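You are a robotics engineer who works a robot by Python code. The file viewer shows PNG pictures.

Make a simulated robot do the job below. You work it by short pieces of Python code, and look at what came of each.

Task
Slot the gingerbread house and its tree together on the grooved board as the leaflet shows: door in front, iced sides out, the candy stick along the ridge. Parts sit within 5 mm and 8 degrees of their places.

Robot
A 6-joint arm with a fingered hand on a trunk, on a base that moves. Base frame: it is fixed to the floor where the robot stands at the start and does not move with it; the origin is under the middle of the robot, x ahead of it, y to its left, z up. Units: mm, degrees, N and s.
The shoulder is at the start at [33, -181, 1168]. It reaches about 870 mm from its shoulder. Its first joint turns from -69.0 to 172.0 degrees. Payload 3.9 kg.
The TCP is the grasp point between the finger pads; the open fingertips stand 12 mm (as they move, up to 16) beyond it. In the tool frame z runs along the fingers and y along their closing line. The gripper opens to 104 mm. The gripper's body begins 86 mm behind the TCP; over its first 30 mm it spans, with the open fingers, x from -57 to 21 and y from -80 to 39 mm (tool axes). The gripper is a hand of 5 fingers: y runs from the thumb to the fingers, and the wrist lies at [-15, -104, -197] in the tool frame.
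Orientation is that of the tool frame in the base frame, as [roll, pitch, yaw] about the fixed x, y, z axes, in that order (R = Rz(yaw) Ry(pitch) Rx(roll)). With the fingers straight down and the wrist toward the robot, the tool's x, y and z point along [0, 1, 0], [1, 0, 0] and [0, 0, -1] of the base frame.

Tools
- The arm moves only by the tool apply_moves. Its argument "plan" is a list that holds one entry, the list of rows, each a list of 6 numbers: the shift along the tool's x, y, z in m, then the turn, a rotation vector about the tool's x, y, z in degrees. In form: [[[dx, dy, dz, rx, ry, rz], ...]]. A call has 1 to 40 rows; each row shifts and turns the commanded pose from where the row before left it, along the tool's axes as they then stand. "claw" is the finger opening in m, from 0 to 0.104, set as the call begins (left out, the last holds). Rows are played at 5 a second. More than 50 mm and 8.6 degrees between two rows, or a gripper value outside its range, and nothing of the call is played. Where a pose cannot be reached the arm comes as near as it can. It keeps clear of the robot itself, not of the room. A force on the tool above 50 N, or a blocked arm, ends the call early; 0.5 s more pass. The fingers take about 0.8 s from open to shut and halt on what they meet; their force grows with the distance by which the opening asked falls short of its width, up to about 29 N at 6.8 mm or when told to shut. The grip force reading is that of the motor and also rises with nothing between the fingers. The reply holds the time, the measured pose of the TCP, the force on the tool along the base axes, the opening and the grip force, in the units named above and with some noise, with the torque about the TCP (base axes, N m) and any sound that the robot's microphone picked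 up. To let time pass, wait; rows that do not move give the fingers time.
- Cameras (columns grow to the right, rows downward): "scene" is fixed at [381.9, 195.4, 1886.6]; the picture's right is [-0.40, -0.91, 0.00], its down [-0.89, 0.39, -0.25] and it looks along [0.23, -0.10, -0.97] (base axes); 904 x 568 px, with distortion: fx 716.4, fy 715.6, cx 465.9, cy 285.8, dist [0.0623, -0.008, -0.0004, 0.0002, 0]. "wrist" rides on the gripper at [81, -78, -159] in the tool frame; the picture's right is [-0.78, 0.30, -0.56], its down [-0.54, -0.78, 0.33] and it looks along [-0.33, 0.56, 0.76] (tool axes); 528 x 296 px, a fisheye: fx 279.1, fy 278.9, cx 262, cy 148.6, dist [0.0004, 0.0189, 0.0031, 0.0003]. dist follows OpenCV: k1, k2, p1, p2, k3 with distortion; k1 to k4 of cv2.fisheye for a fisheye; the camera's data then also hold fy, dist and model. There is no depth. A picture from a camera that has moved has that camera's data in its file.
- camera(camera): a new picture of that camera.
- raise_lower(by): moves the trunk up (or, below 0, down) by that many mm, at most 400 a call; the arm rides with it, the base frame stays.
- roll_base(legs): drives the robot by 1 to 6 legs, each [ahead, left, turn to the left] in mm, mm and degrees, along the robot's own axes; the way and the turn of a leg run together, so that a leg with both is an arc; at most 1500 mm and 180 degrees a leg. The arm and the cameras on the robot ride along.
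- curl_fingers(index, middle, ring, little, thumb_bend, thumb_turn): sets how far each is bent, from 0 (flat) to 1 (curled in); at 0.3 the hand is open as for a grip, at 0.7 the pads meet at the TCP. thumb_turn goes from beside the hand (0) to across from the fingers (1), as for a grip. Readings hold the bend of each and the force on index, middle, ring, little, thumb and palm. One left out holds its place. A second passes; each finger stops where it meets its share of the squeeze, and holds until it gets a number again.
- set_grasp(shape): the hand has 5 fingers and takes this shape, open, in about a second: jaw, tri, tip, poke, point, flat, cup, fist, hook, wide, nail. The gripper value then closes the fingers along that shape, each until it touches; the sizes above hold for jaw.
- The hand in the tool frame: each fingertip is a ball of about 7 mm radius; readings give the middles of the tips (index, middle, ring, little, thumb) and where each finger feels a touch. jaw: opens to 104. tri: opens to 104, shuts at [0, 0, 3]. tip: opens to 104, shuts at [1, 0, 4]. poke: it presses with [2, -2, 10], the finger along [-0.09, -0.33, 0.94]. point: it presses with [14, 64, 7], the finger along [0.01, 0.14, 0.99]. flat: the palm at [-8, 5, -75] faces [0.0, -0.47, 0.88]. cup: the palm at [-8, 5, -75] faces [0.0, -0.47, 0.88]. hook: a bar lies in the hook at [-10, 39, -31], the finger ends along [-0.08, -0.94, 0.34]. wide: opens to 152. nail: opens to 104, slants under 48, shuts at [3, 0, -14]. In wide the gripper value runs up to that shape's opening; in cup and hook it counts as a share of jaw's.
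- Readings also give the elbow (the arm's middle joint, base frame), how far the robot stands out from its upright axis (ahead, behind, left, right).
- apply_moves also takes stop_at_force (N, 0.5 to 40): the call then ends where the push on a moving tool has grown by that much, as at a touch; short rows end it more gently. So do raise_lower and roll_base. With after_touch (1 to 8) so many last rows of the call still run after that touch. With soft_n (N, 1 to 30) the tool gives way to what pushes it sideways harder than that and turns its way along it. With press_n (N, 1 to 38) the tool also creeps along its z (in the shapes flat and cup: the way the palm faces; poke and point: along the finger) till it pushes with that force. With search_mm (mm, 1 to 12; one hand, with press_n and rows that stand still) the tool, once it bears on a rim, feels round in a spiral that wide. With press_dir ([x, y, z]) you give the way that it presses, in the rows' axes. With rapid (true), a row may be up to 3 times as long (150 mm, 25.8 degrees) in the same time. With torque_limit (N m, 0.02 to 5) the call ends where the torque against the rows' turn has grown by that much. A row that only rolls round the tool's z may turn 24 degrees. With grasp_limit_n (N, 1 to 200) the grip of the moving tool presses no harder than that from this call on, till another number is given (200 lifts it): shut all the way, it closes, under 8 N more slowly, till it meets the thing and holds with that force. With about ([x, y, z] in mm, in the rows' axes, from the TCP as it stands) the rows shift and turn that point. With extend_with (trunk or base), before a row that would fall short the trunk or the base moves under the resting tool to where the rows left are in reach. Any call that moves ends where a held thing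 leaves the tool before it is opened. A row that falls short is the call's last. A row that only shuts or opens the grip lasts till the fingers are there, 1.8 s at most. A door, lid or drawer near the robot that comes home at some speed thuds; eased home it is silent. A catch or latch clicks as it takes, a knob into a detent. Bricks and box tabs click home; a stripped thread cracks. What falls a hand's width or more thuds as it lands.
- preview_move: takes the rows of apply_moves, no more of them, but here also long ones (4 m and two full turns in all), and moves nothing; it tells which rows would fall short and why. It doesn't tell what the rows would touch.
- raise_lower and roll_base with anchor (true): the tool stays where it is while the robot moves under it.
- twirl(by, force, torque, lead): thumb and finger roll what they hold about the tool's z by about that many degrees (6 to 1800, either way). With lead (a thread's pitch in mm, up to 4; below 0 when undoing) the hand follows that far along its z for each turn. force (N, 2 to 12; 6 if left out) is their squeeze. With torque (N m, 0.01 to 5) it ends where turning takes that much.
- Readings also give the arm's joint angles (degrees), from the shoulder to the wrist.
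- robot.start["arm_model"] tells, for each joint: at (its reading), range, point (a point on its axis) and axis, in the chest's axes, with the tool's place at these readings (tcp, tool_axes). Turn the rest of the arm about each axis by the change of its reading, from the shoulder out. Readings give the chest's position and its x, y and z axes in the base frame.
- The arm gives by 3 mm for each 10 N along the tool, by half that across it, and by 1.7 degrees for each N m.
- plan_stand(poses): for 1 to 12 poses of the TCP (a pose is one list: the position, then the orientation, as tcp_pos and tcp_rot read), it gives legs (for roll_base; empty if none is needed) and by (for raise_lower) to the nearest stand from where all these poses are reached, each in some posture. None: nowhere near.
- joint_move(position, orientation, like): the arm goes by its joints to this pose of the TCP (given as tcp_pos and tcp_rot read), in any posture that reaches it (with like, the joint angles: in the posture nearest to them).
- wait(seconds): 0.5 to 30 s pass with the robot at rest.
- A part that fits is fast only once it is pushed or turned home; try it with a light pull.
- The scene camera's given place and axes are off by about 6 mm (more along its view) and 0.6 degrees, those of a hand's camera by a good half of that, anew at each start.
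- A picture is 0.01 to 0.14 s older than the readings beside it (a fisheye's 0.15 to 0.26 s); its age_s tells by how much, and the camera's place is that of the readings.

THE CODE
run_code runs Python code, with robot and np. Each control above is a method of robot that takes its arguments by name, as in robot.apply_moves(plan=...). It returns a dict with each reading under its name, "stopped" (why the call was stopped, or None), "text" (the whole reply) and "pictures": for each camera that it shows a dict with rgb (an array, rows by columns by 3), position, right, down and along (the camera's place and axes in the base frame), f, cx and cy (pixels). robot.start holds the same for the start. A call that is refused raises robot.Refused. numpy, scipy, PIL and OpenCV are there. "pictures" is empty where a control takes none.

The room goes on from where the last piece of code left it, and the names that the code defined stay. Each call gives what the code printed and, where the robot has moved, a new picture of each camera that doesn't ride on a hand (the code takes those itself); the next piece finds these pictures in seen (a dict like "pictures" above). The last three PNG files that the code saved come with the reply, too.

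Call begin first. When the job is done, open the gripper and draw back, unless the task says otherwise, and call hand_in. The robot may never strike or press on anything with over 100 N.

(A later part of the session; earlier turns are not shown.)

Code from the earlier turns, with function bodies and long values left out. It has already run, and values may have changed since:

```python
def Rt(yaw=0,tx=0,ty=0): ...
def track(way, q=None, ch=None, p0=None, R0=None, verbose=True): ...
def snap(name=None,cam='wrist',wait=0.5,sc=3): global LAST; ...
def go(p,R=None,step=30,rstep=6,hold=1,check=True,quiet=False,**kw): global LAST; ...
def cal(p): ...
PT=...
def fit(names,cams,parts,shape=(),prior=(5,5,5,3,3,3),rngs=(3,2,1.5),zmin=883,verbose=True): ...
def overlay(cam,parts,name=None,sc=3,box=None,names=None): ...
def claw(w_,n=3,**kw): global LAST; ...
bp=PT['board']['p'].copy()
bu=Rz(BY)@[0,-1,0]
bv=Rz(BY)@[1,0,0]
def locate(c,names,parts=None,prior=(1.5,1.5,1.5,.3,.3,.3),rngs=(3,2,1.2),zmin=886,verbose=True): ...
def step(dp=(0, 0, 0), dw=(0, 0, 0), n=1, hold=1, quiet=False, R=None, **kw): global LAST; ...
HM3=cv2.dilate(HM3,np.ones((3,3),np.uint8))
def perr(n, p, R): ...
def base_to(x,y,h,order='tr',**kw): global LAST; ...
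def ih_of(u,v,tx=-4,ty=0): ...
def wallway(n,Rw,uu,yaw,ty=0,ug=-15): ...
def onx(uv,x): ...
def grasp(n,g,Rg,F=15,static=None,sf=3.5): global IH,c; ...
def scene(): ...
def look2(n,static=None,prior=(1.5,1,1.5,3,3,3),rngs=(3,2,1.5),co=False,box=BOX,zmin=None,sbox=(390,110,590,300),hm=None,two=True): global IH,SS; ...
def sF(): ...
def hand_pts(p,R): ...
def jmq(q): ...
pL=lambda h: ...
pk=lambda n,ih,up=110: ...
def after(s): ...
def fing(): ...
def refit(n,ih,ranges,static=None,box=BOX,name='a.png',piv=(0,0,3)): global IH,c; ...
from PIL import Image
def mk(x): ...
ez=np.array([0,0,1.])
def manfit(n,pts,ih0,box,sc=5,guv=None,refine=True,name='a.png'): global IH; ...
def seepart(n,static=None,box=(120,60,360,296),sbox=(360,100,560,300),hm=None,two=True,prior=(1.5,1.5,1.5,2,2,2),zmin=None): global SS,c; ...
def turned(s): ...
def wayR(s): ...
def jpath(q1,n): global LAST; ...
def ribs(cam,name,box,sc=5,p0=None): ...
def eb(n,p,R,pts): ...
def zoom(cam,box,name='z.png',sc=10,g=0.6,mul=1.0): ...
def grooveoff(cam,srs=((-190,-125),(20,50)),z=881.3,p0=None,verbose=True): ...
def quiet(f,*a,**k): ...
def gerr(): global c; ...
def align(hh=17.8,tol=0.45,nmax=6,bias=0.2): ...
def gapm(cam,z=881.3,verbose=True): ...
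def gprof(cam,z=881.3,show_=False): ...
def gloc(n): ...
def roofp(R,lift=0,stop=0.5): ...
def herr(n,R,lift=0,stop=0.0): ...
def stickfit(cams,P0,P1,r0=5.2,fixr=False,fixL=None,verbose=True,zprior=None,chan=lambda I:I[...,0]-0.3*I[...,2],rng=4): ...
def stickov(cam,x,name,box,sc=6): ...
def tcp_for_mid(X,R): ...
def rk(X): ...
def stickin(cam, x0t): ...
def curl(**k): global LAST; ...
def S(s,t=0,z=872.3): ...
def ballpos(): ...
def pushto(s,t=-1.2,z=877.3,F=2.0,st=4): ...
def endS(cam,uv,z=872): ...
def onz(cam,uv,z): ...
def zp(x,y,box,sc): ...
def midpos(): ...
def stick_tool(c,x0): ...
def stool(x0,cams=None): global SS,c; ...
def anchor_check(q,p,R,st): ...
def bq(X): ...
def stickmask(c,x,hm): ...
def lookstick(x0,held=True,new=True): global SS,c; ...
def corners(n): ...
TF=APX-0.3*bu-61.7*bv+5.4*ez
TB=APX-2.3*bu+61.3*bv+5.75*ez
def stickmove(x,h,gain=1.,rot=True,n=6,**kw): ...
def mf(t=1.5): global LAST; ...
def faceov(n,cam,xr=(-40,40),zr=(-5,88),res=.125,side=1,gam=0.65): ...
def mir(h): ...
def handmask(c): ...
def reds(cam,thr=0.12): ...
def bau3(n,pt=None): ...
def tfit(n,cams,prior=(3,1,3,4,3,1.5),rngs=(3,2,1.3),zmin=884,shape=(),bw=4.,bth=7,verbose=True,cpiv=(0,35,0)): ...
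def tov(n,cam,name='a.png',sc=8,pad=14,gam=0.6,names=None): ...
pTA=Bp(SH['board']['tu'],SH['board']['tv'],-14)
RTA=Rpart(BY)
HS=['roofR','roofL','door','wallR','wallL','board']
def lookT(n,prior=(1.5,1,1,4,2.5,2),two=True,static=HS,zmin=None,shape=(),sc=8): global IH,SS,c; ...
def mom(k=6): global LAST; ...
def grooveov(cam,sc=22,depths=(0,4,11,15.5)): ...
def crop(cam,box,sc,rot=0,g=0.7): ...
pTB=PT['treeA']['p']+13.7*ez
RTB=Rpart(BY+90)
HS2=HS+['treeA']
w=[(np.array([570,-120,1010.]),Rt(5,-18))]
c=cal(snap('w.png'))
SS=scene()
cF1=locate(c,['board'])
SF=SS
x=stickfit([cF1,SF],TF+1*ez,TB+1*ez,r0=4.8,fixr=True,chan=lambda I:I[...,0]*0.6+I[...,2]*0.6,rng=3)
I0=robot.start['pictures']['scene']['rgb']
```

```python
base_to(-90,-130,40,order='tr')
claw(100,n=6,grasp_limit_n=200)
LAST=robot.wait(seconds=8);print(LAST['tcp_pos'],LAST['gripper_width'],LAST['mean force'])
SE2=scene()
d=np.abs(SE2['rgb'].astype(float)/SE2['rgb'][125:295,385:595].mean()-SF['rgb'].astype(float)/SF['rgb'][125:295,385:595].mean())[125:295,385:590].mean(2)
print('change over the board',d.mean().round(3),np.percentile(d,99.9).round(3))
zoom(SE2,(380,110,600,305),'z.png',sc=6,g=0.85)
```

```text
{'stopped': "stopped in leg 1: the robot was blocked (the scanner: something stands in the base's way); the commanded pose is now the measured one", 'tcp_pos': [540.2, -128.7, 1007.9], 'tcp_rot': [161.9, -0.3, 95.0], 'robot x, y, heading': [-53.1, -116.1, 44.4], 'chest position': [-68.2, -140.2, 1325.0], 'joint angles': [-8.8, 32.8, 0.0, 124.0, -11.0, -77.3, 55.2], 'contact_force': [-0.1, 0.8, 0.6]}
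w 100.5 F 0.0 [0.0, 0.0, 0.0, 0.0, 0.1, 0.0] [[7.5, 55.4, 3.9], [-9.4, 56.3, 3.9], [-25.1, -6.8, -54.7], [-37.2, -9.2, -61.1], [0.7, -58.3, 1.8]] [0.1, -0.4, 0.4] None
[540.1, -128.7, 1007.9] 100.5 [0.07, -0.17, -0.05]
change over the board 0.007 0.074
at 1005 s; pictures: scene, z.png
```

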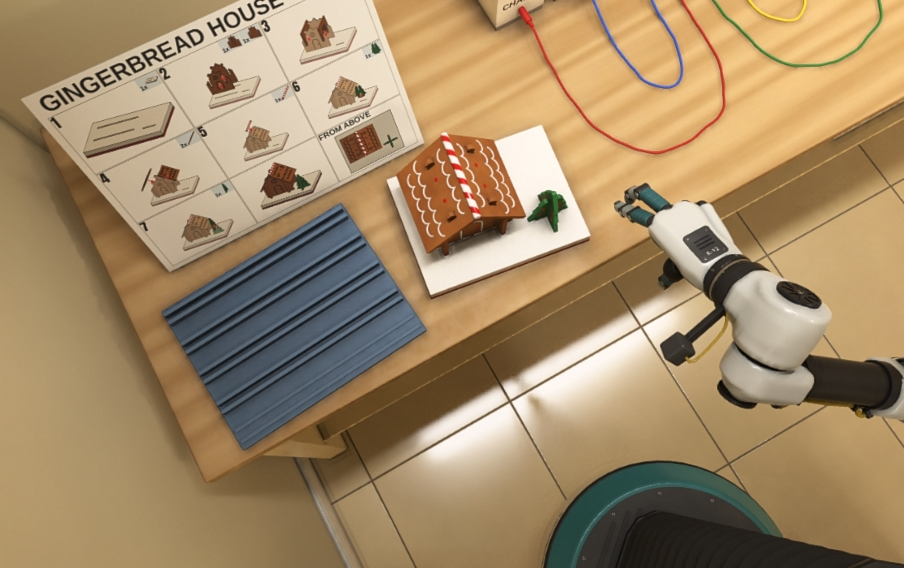

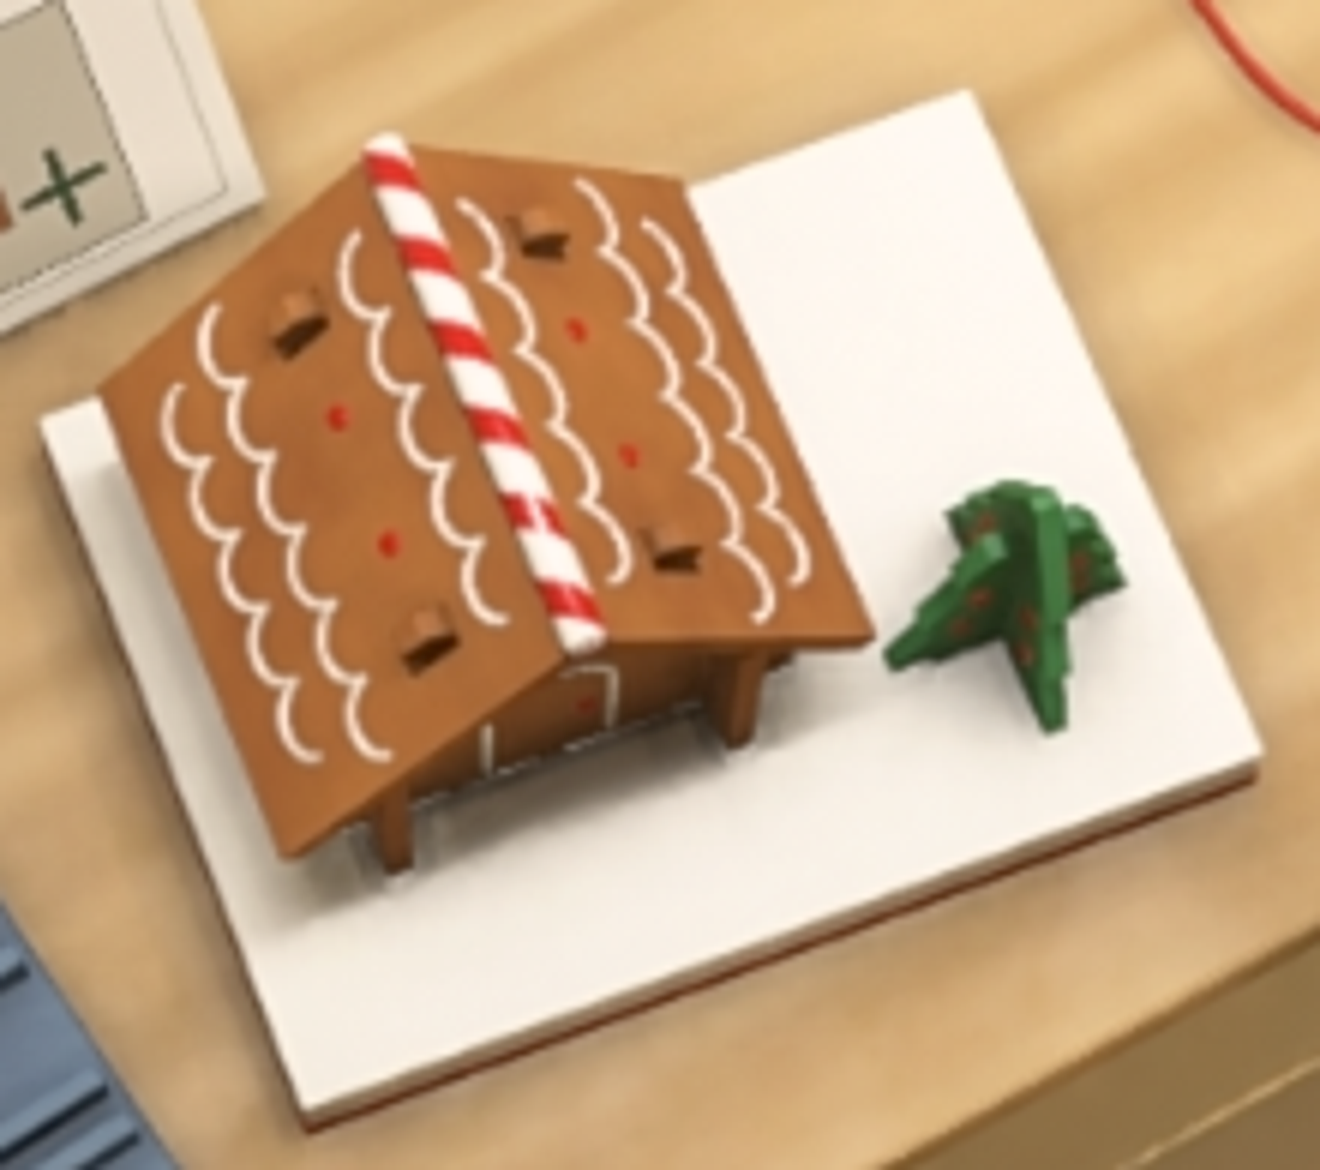

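Request:
hand_in()

```text
Handed in.
```

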